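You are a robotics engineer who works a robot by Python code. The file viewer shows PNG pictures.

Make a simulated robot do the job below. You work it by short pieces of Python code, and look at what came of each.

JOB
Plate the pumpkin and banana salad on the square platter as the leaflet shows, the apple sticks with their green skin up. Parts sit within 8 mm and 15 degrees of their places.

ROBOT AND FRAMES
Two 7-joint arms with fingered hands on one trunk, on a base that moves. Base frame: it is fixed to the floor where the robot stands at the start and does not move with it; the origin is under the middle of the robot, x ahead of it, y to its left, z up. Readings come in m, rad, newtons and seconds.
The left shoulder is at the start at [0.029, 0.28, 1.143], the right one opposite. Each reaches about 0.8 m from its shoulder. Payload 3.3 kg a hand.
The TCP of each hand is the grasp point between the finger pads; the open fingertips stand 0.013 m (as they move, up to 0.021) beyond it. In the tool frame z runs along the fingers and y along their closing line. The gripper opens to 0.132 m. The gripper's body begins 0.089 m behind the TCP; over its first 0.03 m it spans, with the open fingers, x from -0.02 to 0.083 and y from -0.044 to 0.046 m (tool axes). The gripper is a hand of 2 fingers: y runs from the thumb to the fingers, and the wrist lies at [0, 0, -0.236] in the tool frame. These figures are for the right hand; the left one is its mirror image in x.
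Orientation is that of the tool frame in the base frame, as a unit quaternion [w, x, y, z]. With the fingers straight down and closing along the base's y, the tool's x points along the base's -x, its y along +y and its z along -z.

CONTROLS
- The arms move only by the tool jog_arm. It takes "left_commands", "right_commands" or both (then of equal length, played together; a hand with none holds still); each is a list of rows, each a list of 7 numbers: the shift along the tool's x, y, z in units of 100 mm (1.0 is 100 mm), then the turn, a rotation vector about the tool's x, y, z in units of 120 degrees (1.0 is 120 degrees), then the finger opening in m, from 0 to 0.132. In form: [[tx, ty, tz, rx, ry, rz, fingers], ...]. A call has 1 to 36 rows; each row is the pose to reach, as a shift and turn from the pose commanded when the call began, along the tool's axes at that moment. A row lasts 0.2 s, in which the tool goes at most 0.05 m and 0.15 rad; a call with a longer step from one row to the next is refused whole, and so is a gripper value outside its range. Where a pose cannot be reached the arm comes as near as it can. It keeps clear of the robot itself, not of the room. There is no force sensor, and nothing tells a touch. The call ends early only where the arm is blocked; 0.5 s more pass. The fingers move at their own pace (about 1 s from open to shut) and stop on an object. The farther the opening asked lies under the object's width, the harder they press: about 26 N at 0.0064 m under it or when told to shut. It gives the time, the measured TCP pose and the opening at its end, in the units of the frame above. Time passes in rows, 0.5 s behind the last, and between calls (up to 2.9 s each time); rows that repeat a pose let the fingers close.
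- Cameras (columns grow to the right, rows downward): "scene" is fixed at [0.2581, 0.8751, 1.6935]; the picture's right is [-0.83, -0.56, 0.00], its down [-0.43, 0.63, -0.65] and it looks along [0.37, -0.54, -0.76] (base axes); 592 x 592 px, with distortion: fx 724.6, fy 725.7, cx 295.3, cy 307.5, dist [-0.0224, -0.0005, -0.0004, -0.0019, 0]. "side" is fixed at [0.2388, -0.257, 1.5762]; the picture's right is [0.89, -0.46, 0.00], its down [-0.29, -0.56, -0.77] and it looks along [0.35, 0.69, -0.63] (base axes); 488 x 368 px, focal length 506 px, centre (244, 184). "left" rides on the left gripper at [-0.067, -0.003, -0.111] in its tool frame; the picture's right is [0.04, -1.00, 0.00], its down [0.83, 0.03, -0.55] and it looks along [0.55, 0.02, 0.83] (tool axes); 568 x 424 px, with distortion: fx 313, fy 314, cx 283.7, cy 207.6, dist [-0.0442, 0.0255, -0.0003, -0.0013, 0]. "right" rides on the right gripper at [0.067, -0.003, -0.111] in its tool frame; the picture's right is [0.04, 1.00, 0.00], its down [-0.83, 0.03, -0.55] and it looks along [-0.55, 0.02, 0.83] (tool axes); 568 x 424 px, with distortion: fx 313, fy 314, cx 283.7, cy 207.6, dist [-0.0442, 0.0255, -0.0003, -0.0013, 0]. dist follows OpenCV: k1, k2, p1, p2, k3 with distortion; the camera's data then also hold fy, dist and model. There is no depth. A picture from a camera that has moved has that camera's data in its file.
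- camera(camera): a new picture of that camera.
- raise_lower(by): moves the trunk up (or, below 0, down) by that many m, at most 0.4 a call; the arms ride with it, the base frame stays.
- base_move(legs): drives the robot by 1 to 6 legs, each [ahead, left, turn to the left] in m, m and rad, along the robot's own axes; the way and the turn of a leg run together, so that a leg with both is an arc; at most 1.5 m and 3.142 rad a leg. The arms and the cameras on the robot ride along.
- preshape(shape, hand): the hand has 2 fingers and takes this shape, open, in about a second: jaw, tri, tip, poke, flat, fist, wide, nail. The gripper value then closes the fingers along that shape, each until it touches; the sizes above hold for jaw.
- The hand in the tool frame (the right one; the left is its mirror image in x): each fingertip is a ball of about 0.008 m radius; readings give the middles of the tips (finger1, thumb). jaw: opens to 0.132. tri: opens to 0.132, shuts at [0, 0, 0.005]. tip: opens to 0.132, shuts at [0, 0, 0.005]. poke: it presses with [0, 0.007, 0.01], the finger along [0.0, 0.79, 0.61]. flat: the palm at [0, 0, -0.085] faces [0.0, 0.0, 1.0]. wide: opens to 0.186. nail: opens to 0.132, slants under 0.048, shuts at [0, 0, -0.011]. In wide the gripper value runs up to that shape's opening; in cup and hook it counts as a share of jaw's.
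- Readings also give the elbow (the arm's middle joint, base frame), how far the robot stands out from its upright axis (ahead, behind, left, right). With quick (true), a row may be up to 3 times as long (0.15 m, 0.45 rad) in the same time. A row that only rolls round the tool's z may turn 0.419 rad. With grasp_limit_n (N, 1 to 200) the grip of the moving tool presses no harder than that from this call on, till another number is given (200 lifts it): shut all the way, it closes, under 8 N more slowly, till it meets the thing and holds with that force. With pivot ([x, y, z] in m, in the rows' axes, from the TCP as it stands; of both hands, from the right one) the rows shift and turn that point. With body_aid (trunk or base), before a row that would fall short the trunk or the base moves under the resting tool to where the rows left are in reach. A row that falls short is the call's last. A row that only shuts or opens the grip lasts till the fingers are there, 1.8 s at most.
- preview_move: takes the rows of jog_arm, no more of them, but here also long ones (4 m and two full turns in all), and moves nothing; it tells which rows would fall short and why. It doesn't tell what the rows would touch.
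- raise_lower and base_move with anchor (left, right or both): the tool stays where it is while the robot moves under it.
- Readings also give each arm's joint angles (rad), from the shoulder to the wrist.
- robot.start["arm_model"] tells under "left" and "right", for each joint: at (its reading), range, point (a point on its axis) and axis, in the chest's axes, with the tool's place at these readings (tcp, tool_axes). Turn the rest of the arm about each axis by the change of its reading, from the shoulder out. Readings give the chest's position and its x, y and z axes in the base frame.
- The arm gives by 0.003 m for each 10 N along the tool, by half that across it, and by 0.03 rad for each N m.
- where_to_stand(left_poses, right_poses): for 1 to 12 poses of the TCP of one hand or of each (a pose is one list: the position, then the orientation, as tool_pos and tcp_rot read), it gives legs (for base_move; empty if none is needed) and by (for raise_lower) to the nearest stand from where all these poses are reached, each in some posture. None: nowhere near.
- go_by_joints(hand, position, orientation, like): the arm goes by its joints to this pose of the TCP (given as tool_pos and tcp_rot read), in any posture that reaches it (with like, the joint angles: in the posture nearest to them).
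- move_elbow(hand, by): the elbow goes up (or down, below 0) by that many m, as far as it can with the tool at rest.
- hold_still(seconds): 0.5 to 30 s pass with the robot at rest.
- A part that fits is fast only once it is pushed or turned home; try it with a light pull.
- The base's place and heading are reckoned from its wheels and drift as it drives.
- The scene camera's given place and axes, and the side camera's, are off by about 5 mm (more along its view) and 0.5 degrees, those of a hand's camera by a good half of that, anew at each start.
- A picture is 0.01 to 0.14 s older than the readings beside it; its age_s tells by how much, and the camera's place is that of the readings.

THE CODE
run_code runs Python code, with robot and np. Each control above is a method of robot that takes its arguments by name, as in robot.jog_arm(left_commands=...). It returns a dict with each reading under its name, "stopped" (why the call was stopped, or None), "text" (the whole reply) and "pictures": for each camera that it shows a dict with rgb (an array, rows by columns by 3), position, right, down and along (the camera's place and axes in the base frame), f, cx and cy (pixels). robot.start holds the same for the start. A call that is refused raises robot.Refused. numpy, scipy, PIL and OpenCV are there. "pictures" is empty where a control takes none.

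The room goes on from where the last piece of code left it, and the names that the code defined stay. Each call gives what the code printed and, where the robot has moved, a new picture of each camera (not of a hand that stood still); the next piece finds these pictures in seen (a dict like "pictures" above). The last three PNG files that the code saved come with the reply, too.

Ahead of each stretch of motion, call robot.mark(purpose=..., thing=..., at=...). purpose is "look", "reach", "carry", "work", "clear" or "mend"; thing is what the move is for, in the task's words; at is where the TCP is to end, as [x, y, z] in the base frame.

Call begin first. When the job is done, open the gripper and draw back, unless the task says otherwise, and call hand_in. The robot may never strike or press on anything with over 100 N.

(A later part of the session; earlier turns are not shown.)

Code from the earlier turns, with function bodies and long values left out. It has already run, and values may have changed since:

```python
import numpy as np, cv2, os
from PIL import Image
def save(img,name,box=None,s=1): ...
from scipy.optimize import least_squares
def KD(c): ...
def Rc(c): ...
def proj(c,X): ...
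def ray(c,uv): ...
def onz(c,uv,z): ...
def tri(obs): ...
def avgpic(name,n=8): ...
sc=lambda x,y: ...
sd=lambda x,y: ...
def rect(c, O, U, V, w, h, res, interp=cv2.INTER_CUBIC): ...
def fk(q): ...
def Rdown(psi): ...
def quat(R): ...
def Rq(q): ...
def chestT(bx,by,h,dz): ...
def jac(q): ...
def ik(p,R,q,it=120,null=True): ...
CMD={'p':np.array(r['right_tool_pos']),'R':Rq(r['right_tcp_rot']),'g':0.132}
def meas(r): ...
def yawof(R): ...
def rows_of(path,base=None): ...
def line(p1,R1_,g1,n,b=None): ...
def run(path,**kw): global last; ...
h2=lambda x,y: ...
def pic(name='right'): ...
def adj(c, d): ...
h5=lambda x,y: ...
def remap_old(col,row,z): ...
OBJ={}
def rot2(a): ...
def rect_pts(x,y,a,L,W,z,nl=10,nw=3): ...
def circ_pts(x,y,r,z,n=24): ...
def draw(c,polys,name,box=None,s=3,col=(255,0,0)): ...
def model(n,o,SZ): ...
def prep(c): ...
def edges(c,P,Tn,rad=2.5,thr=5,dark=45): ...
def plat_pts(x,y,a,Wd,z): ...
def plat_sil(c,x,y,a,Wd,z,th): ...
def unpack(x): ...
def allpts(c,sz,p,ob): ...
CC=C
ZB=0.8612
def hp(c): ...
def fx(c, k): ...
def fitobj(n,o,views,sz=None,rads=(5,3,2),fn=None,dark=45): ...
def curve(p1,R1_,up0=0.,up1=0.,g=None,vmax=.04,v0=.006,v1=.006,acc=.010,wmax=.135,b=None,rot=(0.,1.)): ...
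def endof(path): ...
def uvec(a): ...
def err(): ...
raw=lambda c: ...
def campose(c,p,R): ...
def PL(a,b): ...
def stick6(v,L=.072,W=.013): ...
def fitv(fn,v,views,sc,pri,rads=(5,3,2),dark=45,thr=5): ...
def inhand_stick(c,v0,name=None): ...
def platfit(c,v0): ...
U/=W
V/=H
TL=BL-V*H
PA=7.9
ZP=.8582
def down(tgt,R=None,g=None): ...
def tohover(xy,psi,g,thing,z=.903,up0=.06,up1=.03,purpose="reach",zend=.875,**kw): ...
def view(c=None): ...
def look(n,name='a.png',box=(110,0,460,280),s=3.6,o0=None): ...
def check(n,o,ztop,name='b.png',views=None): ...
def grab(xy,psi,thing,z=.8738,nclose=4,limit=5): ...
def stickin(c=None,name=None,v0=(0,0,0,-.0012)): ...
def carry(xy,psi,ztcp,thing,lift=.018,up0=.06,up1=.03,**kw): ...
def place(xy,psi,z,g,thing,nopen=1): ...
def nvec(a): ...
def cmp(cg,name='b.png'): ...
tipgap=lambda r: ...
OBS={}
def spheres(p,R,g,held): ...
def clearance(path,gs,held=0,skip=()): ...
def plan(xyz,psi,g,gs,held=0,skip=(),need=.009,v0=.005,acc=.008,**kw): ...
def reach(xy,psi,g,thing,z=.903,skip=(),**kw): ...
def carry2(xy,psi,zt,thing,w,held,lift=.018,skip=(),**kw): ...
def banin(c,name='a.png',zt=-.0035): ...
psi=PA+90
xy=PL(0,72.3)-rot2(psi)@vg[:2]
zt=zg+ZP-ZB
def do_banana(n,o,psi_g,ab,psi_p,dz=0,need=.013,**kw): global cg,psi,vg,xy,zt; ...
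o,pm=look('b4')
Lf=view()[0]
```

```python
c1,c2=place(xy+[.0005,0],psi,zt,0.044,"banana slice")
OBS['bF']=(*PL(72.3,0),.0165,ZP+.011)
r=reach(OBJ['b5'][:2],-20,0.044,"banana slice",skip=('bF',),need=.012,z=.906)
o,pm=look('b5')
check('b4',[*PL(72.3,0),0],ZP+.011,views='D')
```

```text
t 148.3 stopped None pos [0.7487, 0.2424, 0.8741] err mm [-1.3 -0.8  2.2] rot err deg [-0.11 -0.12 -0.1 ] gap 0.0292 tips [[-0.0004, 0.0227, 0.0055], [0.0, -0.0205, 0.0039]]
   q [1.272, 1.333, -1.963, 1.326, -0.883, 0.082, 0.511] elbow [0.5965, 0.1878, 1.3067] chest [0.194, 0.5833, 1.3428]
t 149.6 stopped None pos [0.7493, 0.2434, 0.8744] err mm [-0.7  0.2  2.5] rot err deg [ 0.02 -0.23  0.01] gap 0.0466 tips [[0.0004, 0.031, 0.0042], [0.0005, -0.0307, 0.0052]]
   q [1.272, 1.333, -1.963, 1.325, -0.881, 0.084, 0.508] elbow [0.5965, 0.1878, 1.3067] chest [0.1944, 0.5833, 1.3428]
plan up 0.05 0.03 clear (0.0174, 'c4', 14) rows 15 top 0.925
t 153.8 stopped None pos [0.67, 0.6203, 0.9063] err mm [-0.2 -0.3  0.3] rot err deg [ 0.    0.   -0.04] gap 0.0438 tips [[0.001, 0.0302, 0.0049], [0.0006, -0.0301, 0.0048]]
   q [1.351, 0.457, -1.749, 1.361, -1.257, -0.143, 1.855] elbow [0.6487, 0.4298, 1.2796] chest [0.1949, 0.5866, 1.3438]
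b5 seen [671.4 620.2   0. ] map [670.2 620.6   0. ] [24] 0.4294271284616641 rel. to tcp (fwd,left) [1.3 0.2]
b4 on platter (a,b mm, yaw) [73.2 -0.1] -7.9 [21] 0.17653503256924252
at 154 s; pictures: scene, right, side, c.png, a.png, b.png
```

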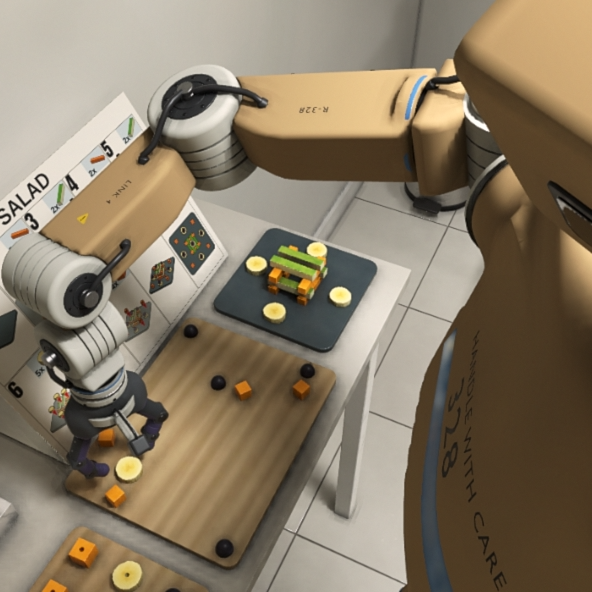

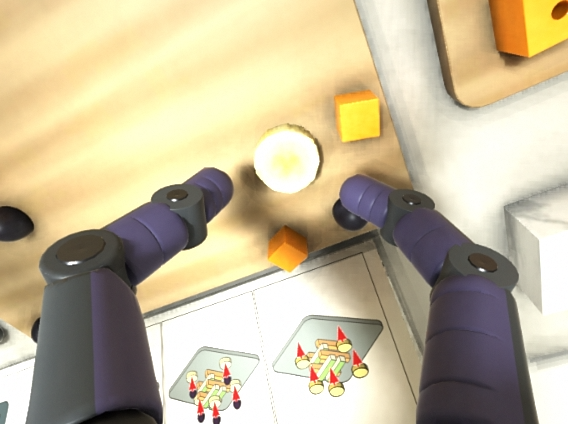

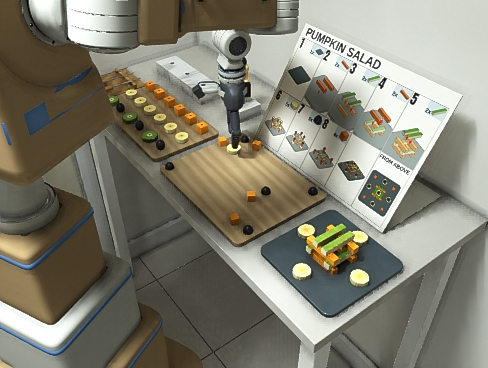

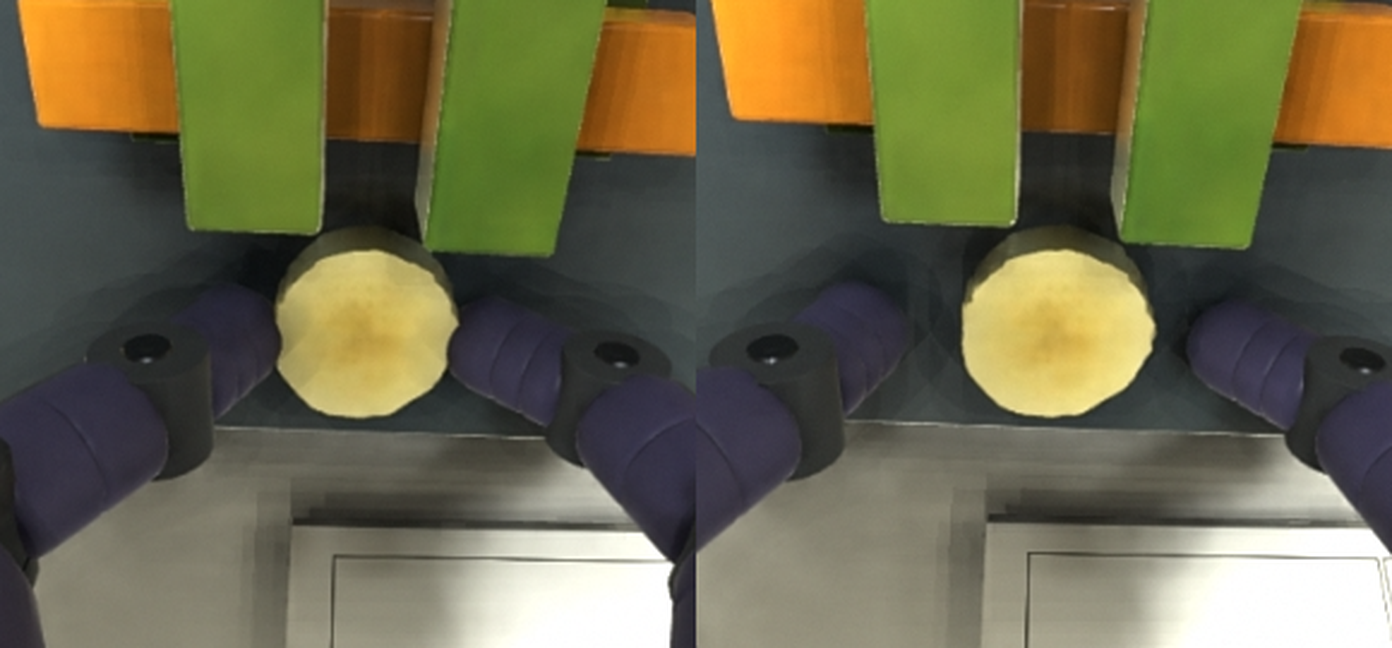

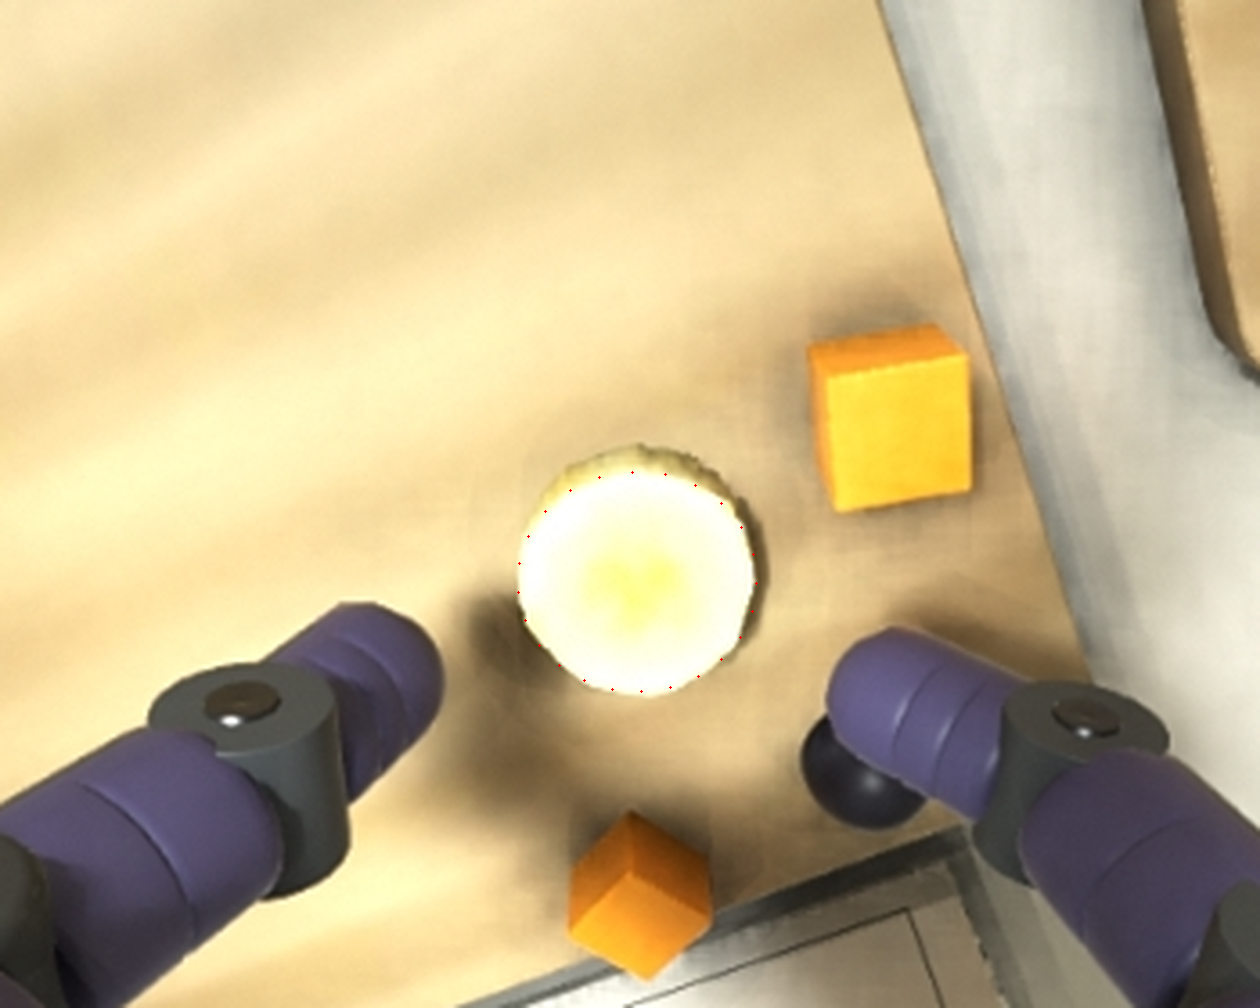

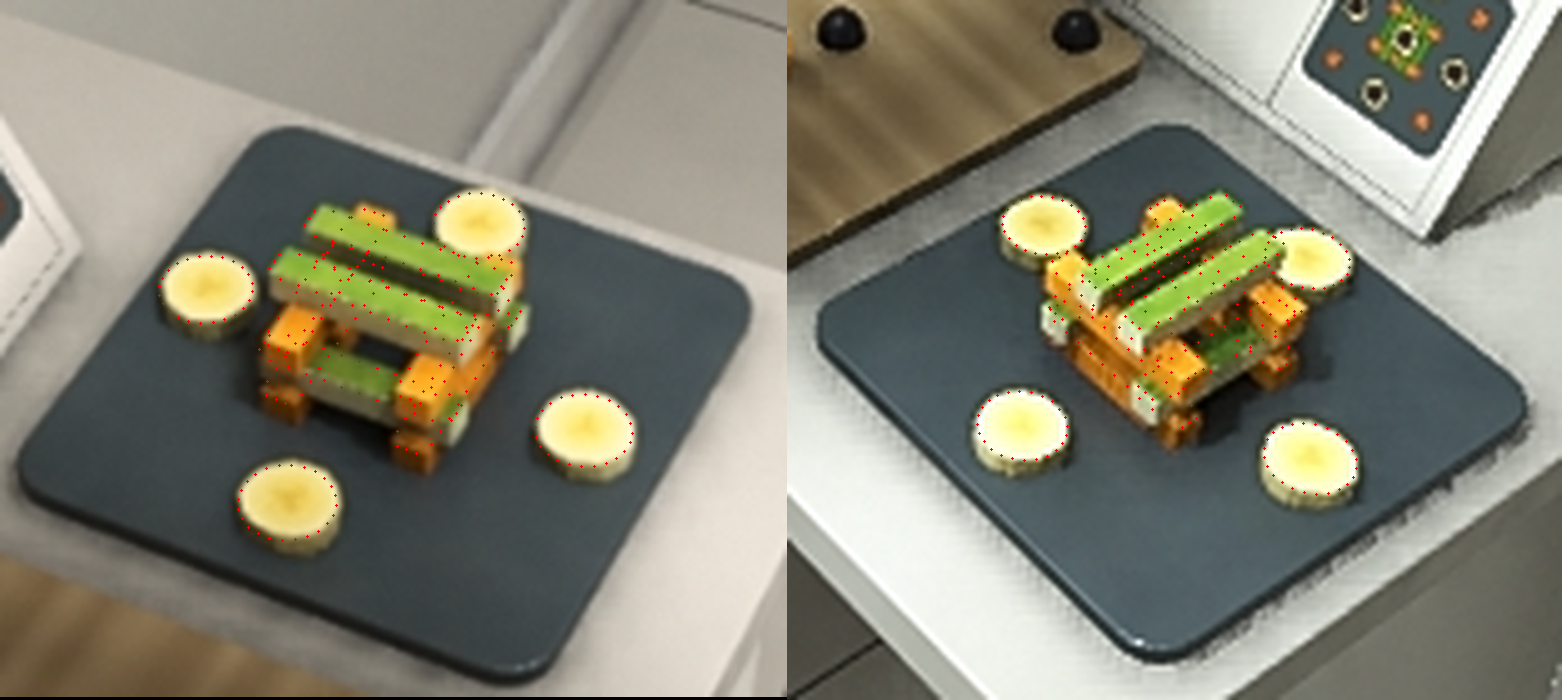

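```python
do_banana('b5',o+[-.0005,-.0005,0],-20,(0.5,0),PA,dz=.052,lift=.02)
```

```text
t 156.5 stopped None pos [0.6724, 0.6199, 0.8758] err mm [1.  0.9 2.4] rot err deg [ 0.09 -0.13 -0.04] gap 0.0299 tips [[-0.0006, 0.0228, 0.0046], [0.0004, -0.0206, 0.0046]]
   q [1.29, 0.428, -1.772, 1.264, -1.185, -0.155, 1.789] elbow [0.6392, 0.4354, 1.2611] chest [0.1944, 0.5866, 1.3439]
in hand [-0.228  1.424 -3.699] [37] 0.73
tipgap 0.0274
plan up 0.065 0.045 clear (0.0152, 'c4', 2) rows 16 top 0.968
t 160.8 stopped None pos [0.6765, 0.2332, 0.9434] err mm [-1.9 -0.4 -0.5] rot err deg [-0.11 -0.12 -0.33] gap 0.0299 tips [[0.0, 0.0216, 0.0052], [0.0004, -0.0206, 0.0046]]
   q [1.426, 1.669, -1.862, 1.826, -1.141, -0.096, 0.611] elbow [0.5322, 0.1229, 1.3382] chest [0.1945, 0.5823, 1.3455]
tipgap 0.0262
at 161 s; pictures: scene, right, side, a.png, b.png
```

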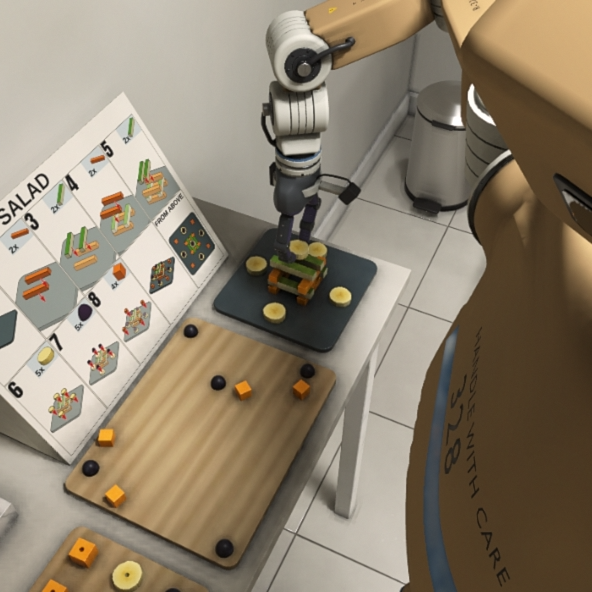

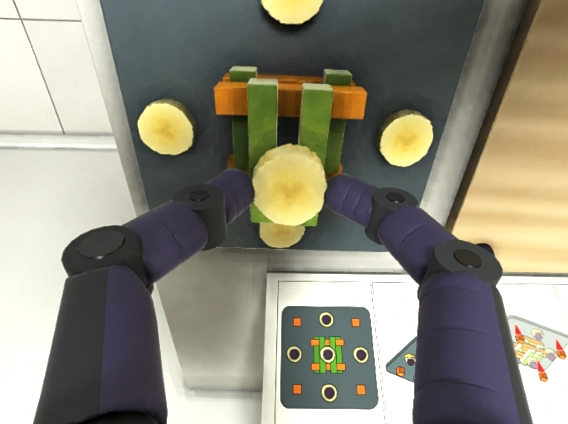

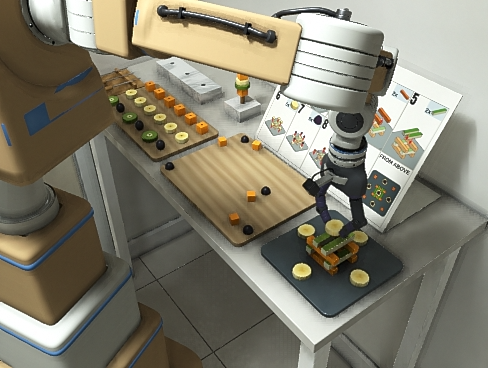

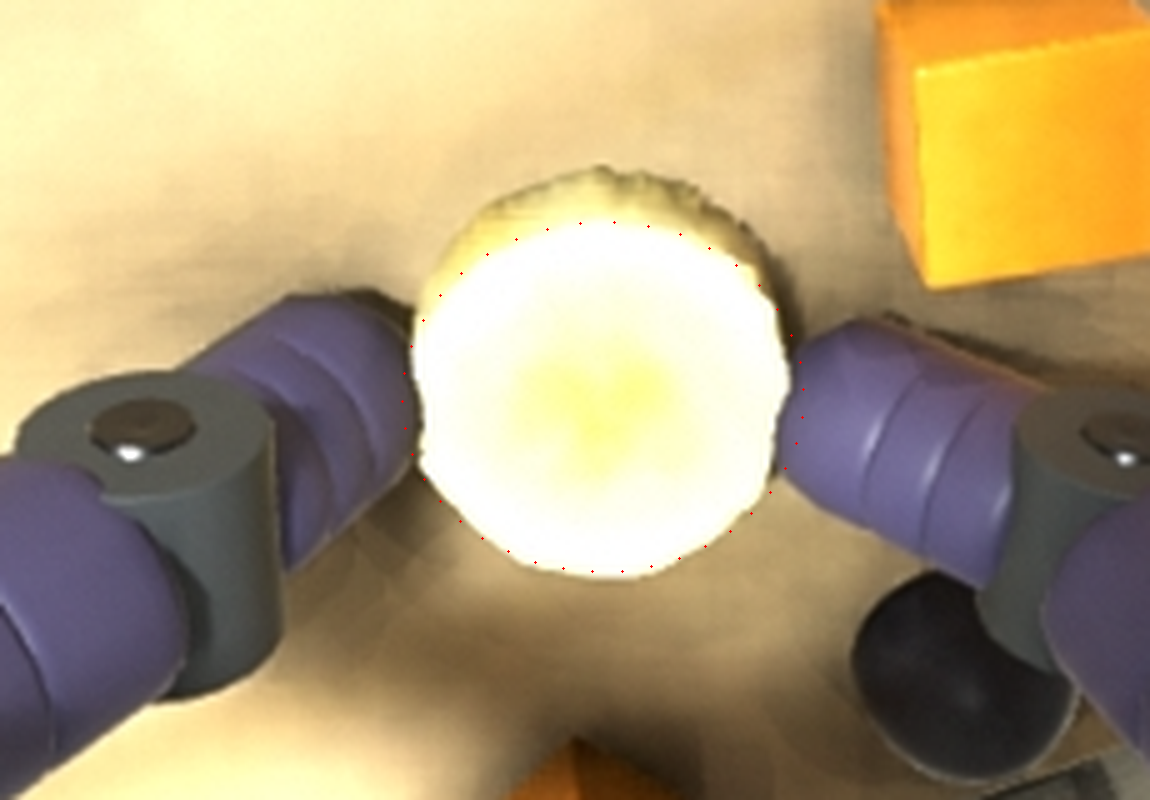

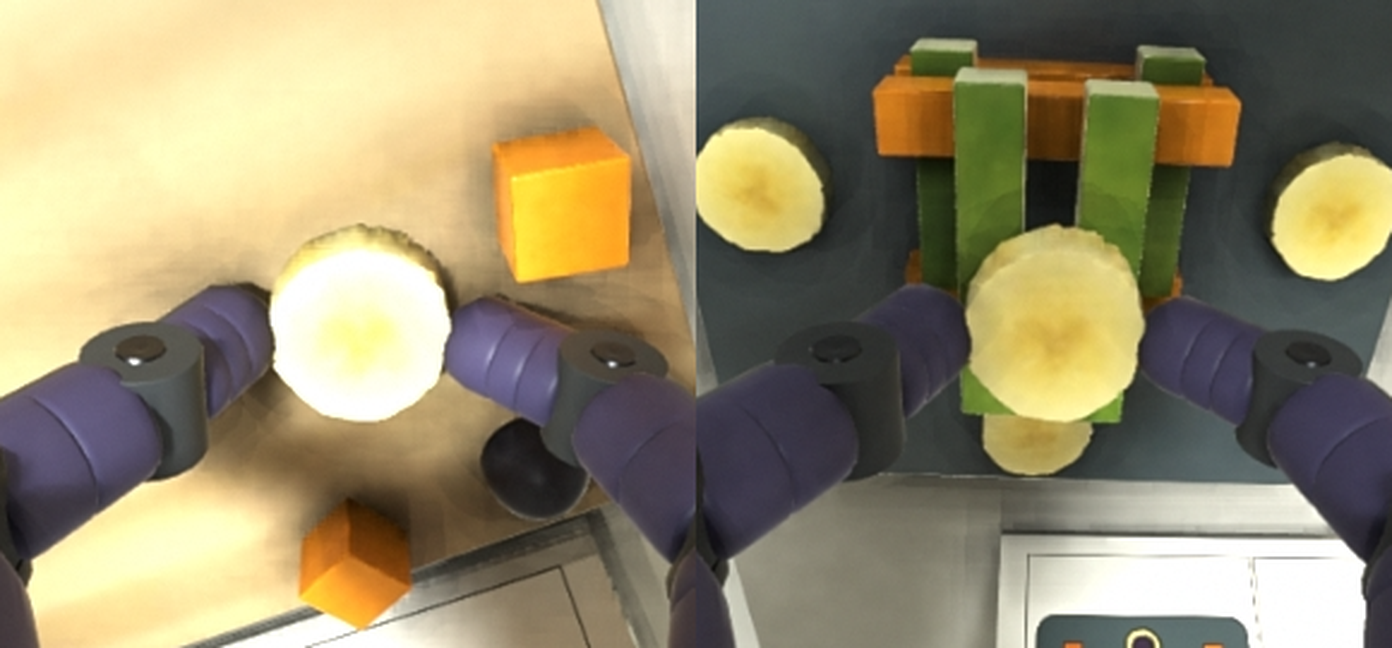

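```python
c1,c2=place(xy+[.0005,0],psi,zt+.0005,0.044,"banana slice")
OBS['bT']=(*PL(.5,0),.0165,ZP+.063)
def dome(x,y,zb,r,h):
    t=np.linspace(0,np.pi/2,10)[:,None]; a=np.arange(36)[None]*np.pi/18
    return np.stack([x+r*np.cos(t)*np.cos(a),y+r*np.cos(t)*np.sin(a),zb+h*np.sin(t)+0*a],-1).reshape(-1,3)
DIRS=np.array([uvec(a) for a in np.arange(0,360,15)])
def blob(c,uv0,rad):
    lab=prep(c); s=np.arange(0,rad,.25); out=[]
    im=c['rgb'].astype(float).sum(2)/3
    x0,y0=int(uv0[0]),int(uv0[1]); k=int(rad)+2; X0,Y0=max(x0-k,0),max(y0-k,0); sub=im[Y0:y0+k+1,X0:x0+k+1]
    sub=cv2.resize(sub,None,fx=4,fy=4,interpolation=cv2.INTER_CUBIC); lo=np.percentile(sub,10); hi=np.percentile(sub,75)
    m=(sub<lo+.4*(hi-lo)).astype(np.uint8); m=cv2.morphologyEx(m,cv2.MORPH_OPEN,cv2.getStructuringElement(cv2.MORPH_ELLIPSE,(int(rad*1.5)|1,)*2))
    n,l=cv2.connectedComponents(m); ids=[i for i in range(1,n)]; ys,xs=np.indices(l.shape); P=np.stack([(xs+.5)/4-.5+X0,(ys+.5)/4-.5+Y0],-1)
    i=min(ids,key=lambda i:np.linalg.norm(P[l==i].mean(0)-uv0)); return (P[l==i]@DIRS.T).max(0)
def fitgrape(views,xy0,zb,r=None,h=None):
    B=[]
    for c in views:
        q=proj(c,dome(*xy0,zb,.0103,.017)); B.append(blob(c,q.mean(0),np.ptp(q,axis=0).max()*.8))
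    def f(v):
        rr,hh=(v[2],v[3]) if r is None else (r,h)
        return np.concatenate([(proj(c,dome(v[0],v[1],zb,rr,hh))@DIRS.T).max(0)-b for c,b in zip(views,B)])
    s=least_squares(f,[*xy0]+([.0103,.017] if r is None else []),x_scale=.001,loss='soft_l1',f_scale=.5); return s.x,np.median(np.abs(s.fun))
for n in [k for k in OBJ if k[0]=='g']:
    vs=[CC['S'],CC['D']]+([CC['R2']] if n!='g_nearR' else [])+([CC['R3']] if n in('g_mid','g_farL') else [])
    v,m=fitgrape(vs,OBJ[n][:2],ZB); print(n,v*1e3,m); OBJ[n][:2]=v[:2]
S=fx(pic('scene'),'S'); D=fx(pic('side'),'D'); v,m=fitgrape([S,D],[.662,.452],ZB); print(v*1e3,m); OBJ['g_mid'][:2]=v[:2]
```

```text
t 161.8 stopped None pos [0.6771, 0.2331, 0.9247] err mm [-1.8 -0.5  0.3] rot err deg [-0.11 -0.12 -0.45] gap 0.0299 tips [[0.0, 0.0216, 0.0052], [0.0004, -0.0206, 0.0046]]
   q [1.381, 1.634, -1.908, 1.785, -1.049, -0.099, 0.602] elbow [0.5374, 0.1248, 1.3329] chest [0.1942, 0.5825, 1.3455]
t 162.8 stopped None pos [0.6774, 0.2336, 0.9252] err mm [-1.5  0.   0.8] rot err deg [-0.11 -0.12 -0.33] gap 0.0456 tips [[-0.0003, 0.0295, 0.0046], [0.0002, -0.0299, 0.004]]
   q [1.381, 1.632, -1.909, 1.785, -1.047, -0.099, 0.602] elbow [0.5383, 0.1291, 1.3372] chest [0.1944, 0.5823, 1.3455]
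g_farR [751.448 403.41   10.618  12.792] 0.12944094368077863
g_mid [663.061 453.377  10.763  12.808] 0.18193362701722293
g_nearR [571.691 366.152  10.406  12.087] 0.1542751209390616
g_farL [714.409 646.131  10.809  12.839] 0.16594279334480788
g_nearL [510.826 632.542  10.7    13.117] 0.11872912161418014
[661.657 452.119  10.688  12.159] 0.09649873946366938
at 163 s; pictures: scene, right, side, c.png
```

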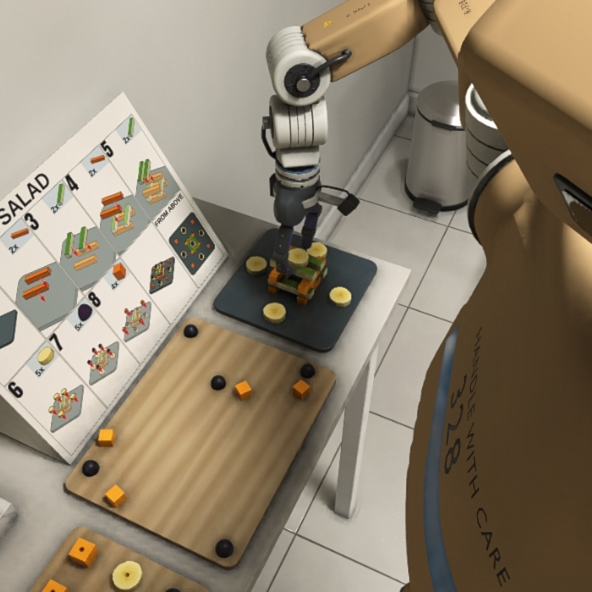

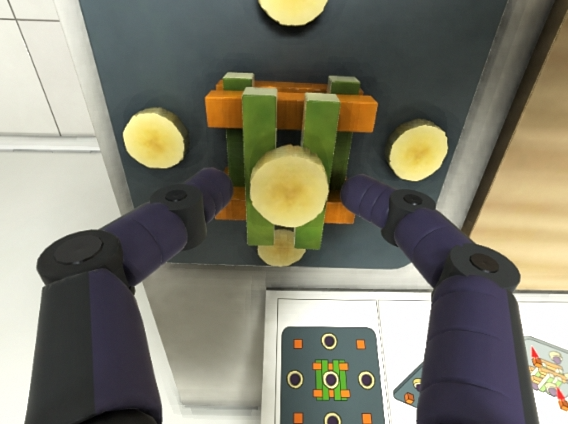

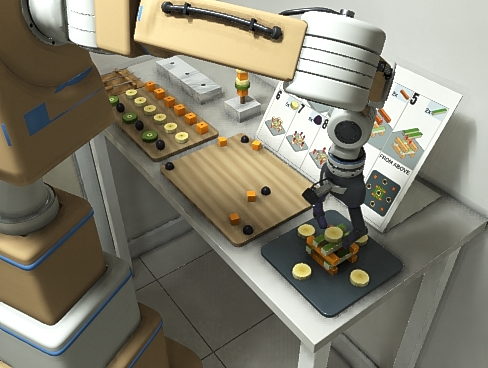

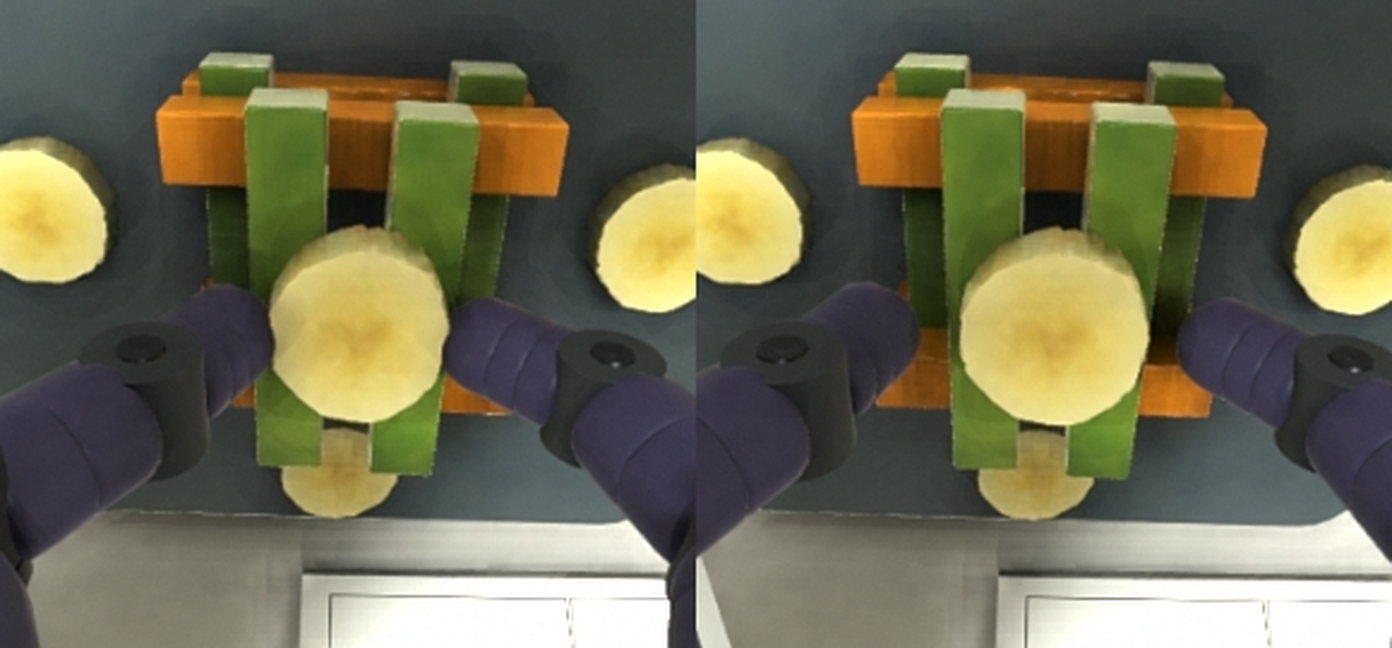

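```python
GH=.0135
for n in OBJ:
    if n[0]=='g': OBS[n]=(*OBJ[n][:2],.0107,ZB+GH)
def lookg(n,name='a.png',zb=None):
    c,pm,R=view(); v,m=fitgrape([c],OBJ[n][:2],ZB,.0106,.0129)
    print(n,'seen',(v*1e3).round(1),'map',(OBJ[n][:2]*1e3).round(1),m,'rel (fwd,left)',(rot2(-yawof(R))@(v-pm[:2])*1e3).round(1))
    draw(c,[dome(*v,ZB,.0106,.0129)[::3]],name,(170,70,400,240),5); return v
r=reach(OBJ['g_farR'][:2],PA,0.032,"grape",need=.012,z=.904)
o=lookg('g_farR')
check('b5',[*PL(0,0),0],ZP+.063,views='D')
```

```text
plan up 0.065 0.03 clear (0.0165, 'bT', 2) rows 10 top 0.962
t 165.2 stopped None pos [0.7502, 0.4029, 0.905] err mm [-1.2 -0.5  1. ] rot err deg [-0.11 -0.01 -0.33] gap 0.0316 tips [[-0.0001, 0.0235, 0.0053], [0.0, -0.024, 0.0046]]
   q [1.41, 1.049, -1.895, 1.477, -1.101, -0.042, 0.909] elbow [0.6396, 0.2599, 1.3084] chest [0.1951, 0.5842, 1.3414]
g_farR seen [752.1 402.6] map [751.4 403.4] 0.48668256991187775 rel (fwd,left) [ 1.2 -0.8]
b5 on platter (a,b mm, yaw) [0.1 1.9] -7.9 [24] 0.14965440025972332
at 165 s; pictures: scene, right, side, a.png, b.png
```

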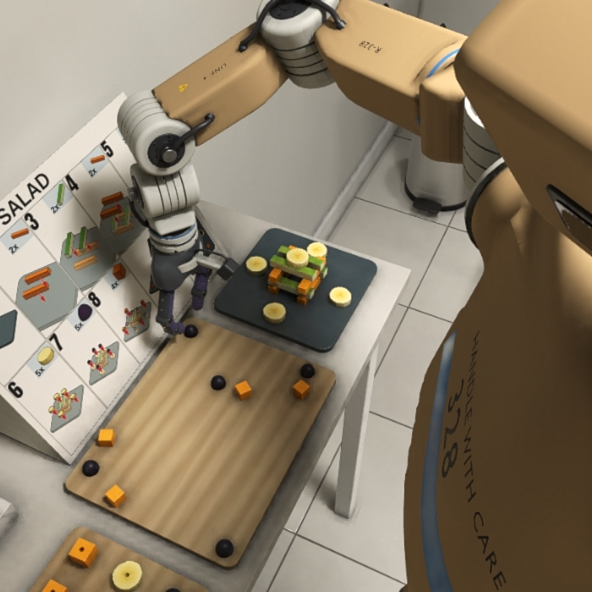

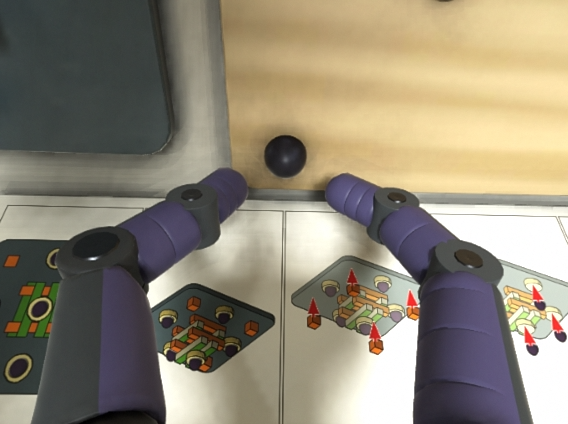

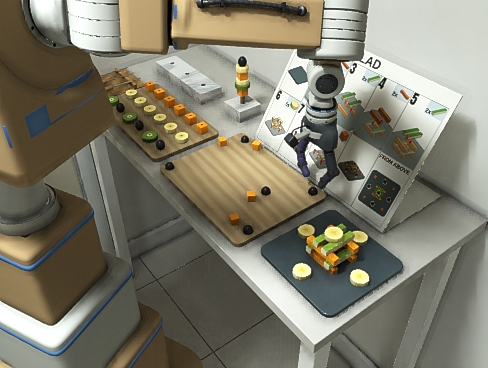

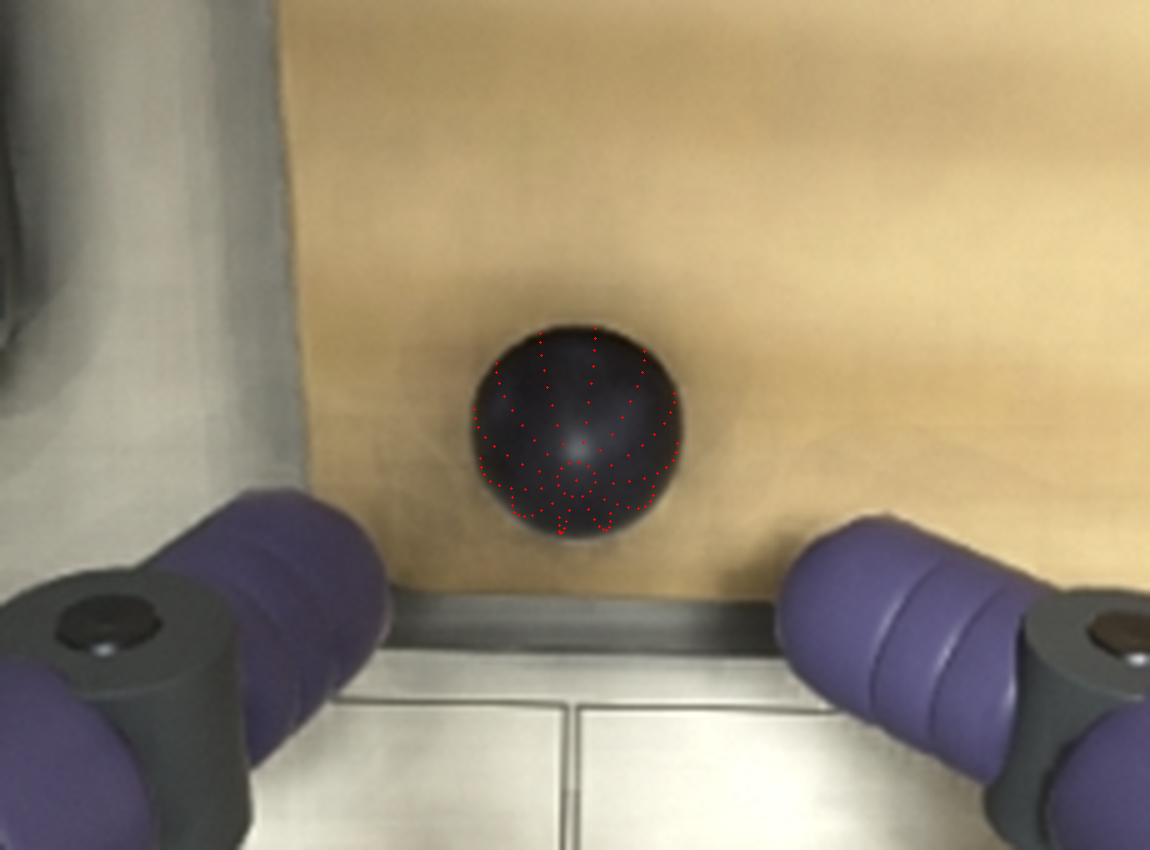

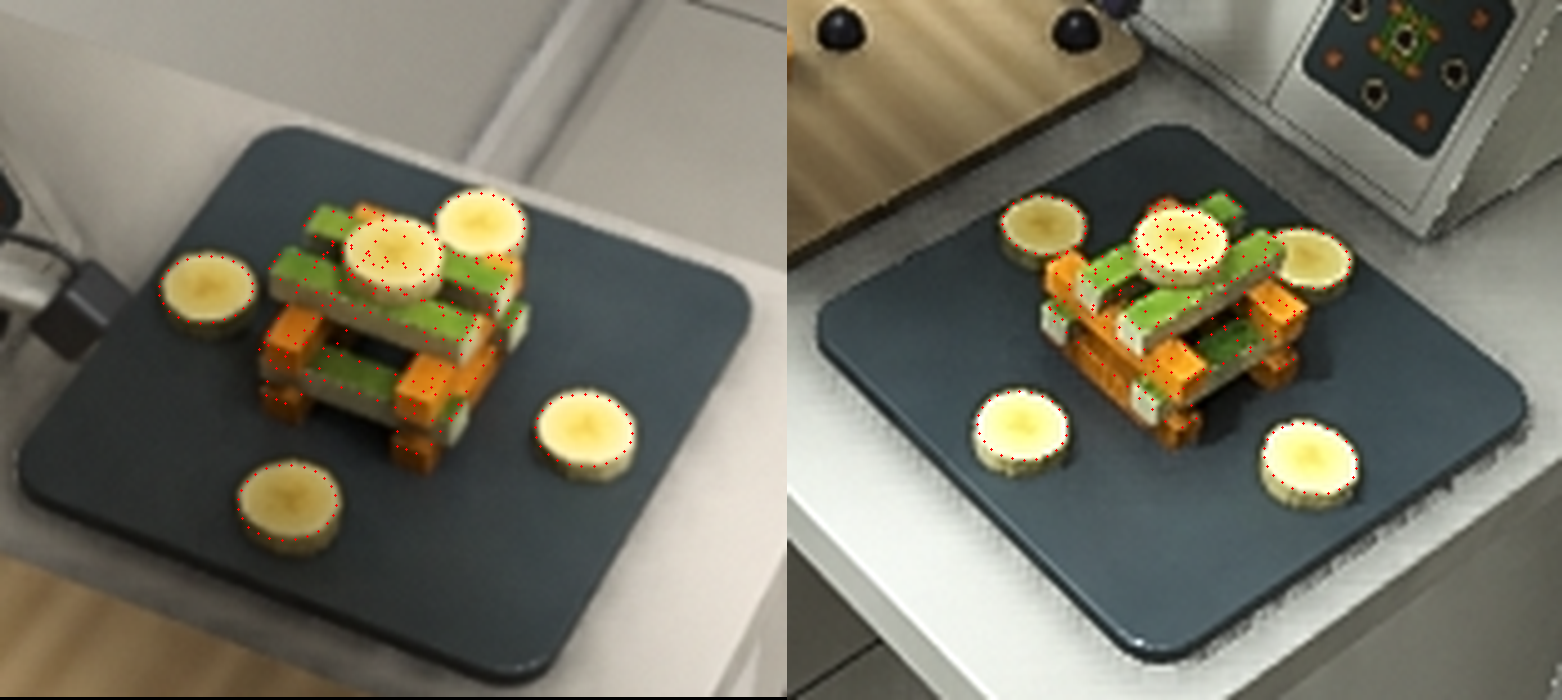

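```python
r=grab(o+[0,-.0007],PA,"grape",z=.8734,nclose=5,limit=4); zg=CMD['p'][2]
cg=pic(); print(tipgap(r))
def gdraw(c,name='a.png',xy=(0,0),zb=-.0143):
    ct=campose(c,np.zeros(3),Rdown(0)); ct['rgb']=(255*(c['rgb']/255.)**.6).astype(np.uint8)
    draw(ct,[circ_pts(*xy,.0106,zb,36)[0],np.array([[*xy,zb+.013]])],name,(210,130,370,240),7)
gdraw(cg)
```

```text
t 167.8 stopped None pos [0.7521, 0.4007, 0.8768] err mm [ 0.  -1.2  3.4] rot err deg [-0.22 -0.13 -0.45] gap 0.0154 tips [[0.0002, 0.0144, 0.005], [-0.0006, -0.0154, 0.0037]]
   q [1.332, 1.005, -1.904, 1.391, -1.021, -0.04, 0.874] elbow [0.6424, 0.2724, 1.292] chest [0.1952, 0.5847, 1.3404]
0.0138
at 168 s; pictures: scene, right, side, a.png
```

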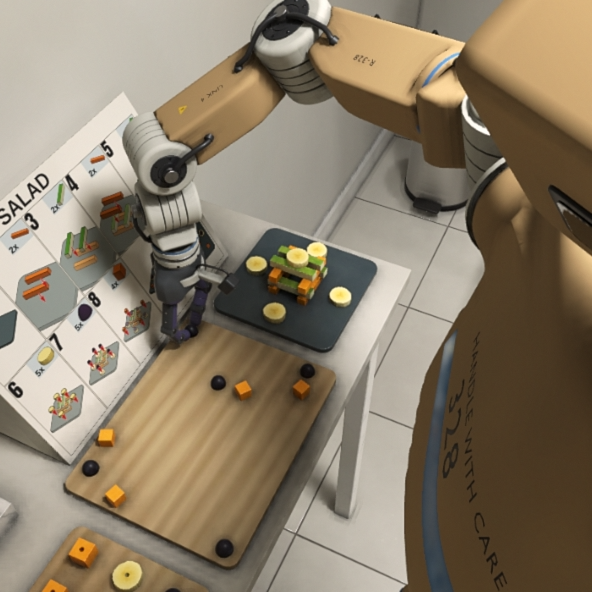

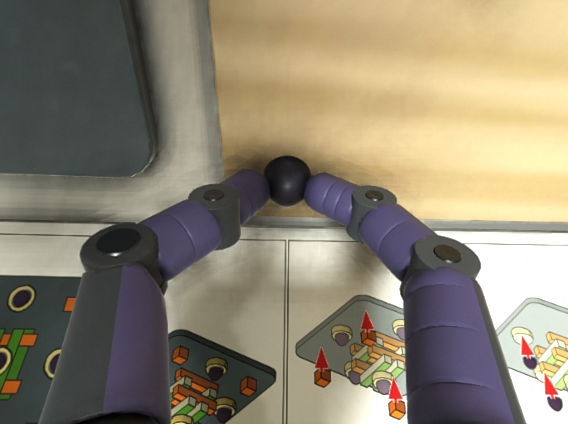

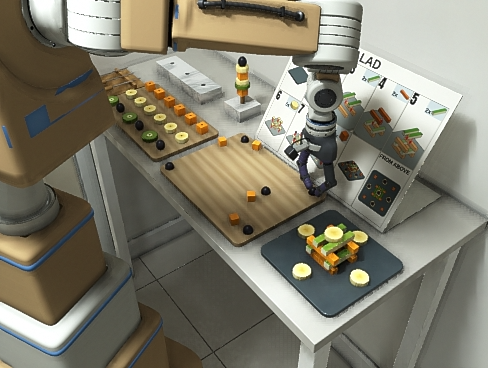

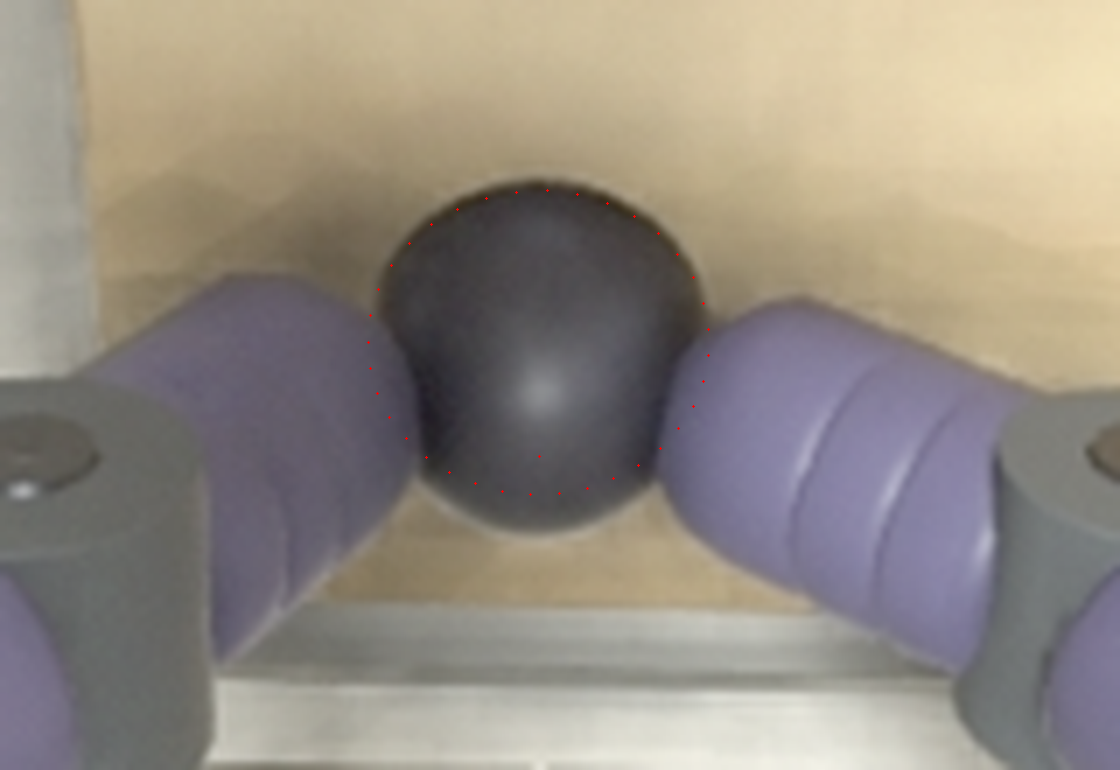

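```python
robot.mark(purpose="carry",thing="grape",at=[*PL(72.3,0),.884])
p=CMD['p'].copy(); r=run([(p+[0,0,.004],CMD['R'],0.),(p+[0,0,.009],CMD['R'],0.)])
c=pic(); gdraw(c); print(tipgap(r))
```

```text
t 168.6 stopped None pos [0.751, 0.4026, 0.8835] err mm [-1.1  0.7  1.1] rot err deg [-0.11 -0.12 -0.45] gap 0.0136 tips [[0.0002, 0.0144, 0.005], [-0.0006, -0.0154, 0.0037]]
   q [1.347, 1.021, -1.895, 1.417, -1.04, -0.044, 0.881] elbow [0.641, 0.266, 1.2925] chest [0.1956, 0.5847, 1.3403]
0.0138
at 169 s; pictures: scene, right, side, a.png
```

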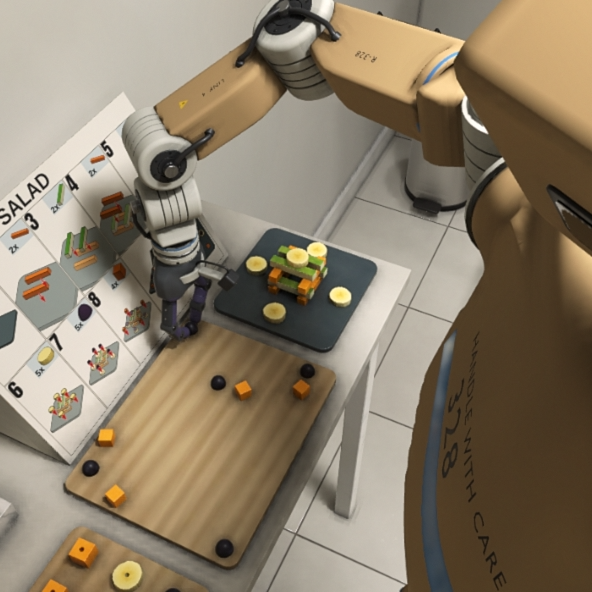

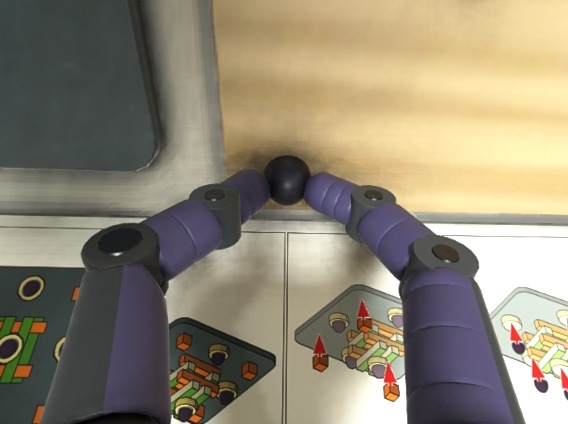

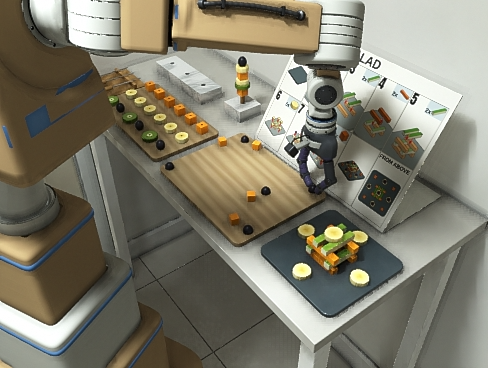

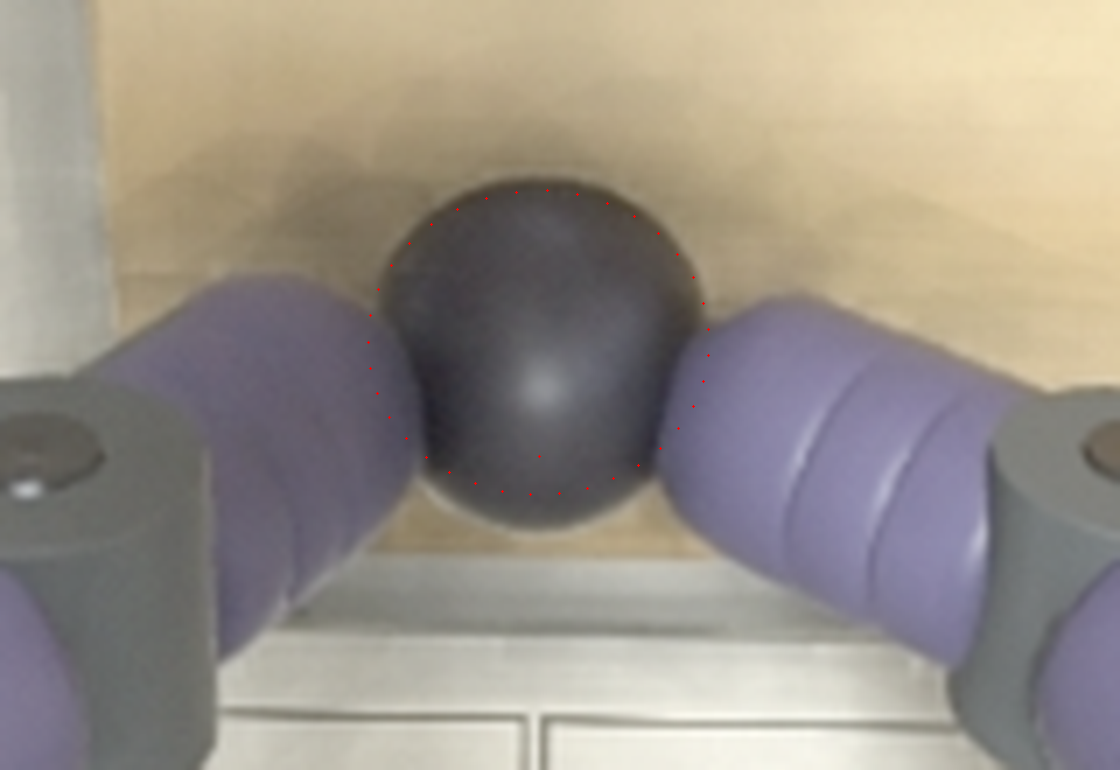

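```python
OBS.pop('g_farR'); psi=PA; xy=PL(72.5,-.3)+[.0005,0]; zt=.8835
r=carry2(xy,psi,zt,"grape",.014,.0105,need=.011,lift=.02)
c=cmp(cg); gdraw(c); print(tipgap(r))
```

```text
plan up 0.05 0.03 clear (0.0193, 'bF', 9) rows 10 top 0.927
t 171.1 stopped None pos [0.7494, 0.2426, 0.9037] err mm [-0.7 -1.3  0.2] rot err deg [-0.11 -0.01 -0.33] gap 0.0135 tips [[0.0002, 0.0144, 0.005], [-0.0006, -0.0154, 0.0037]]
   q [1.372, 1.388, -1.95, 1.396, -0.995, 0.056, 0.508] elbow [0.5918, 0.1769, 1.3183] chest [0.1951, 0.583, 1.3442]
0.0138
at 171 s; pictures: scene, right, side, b.png, a.png
```

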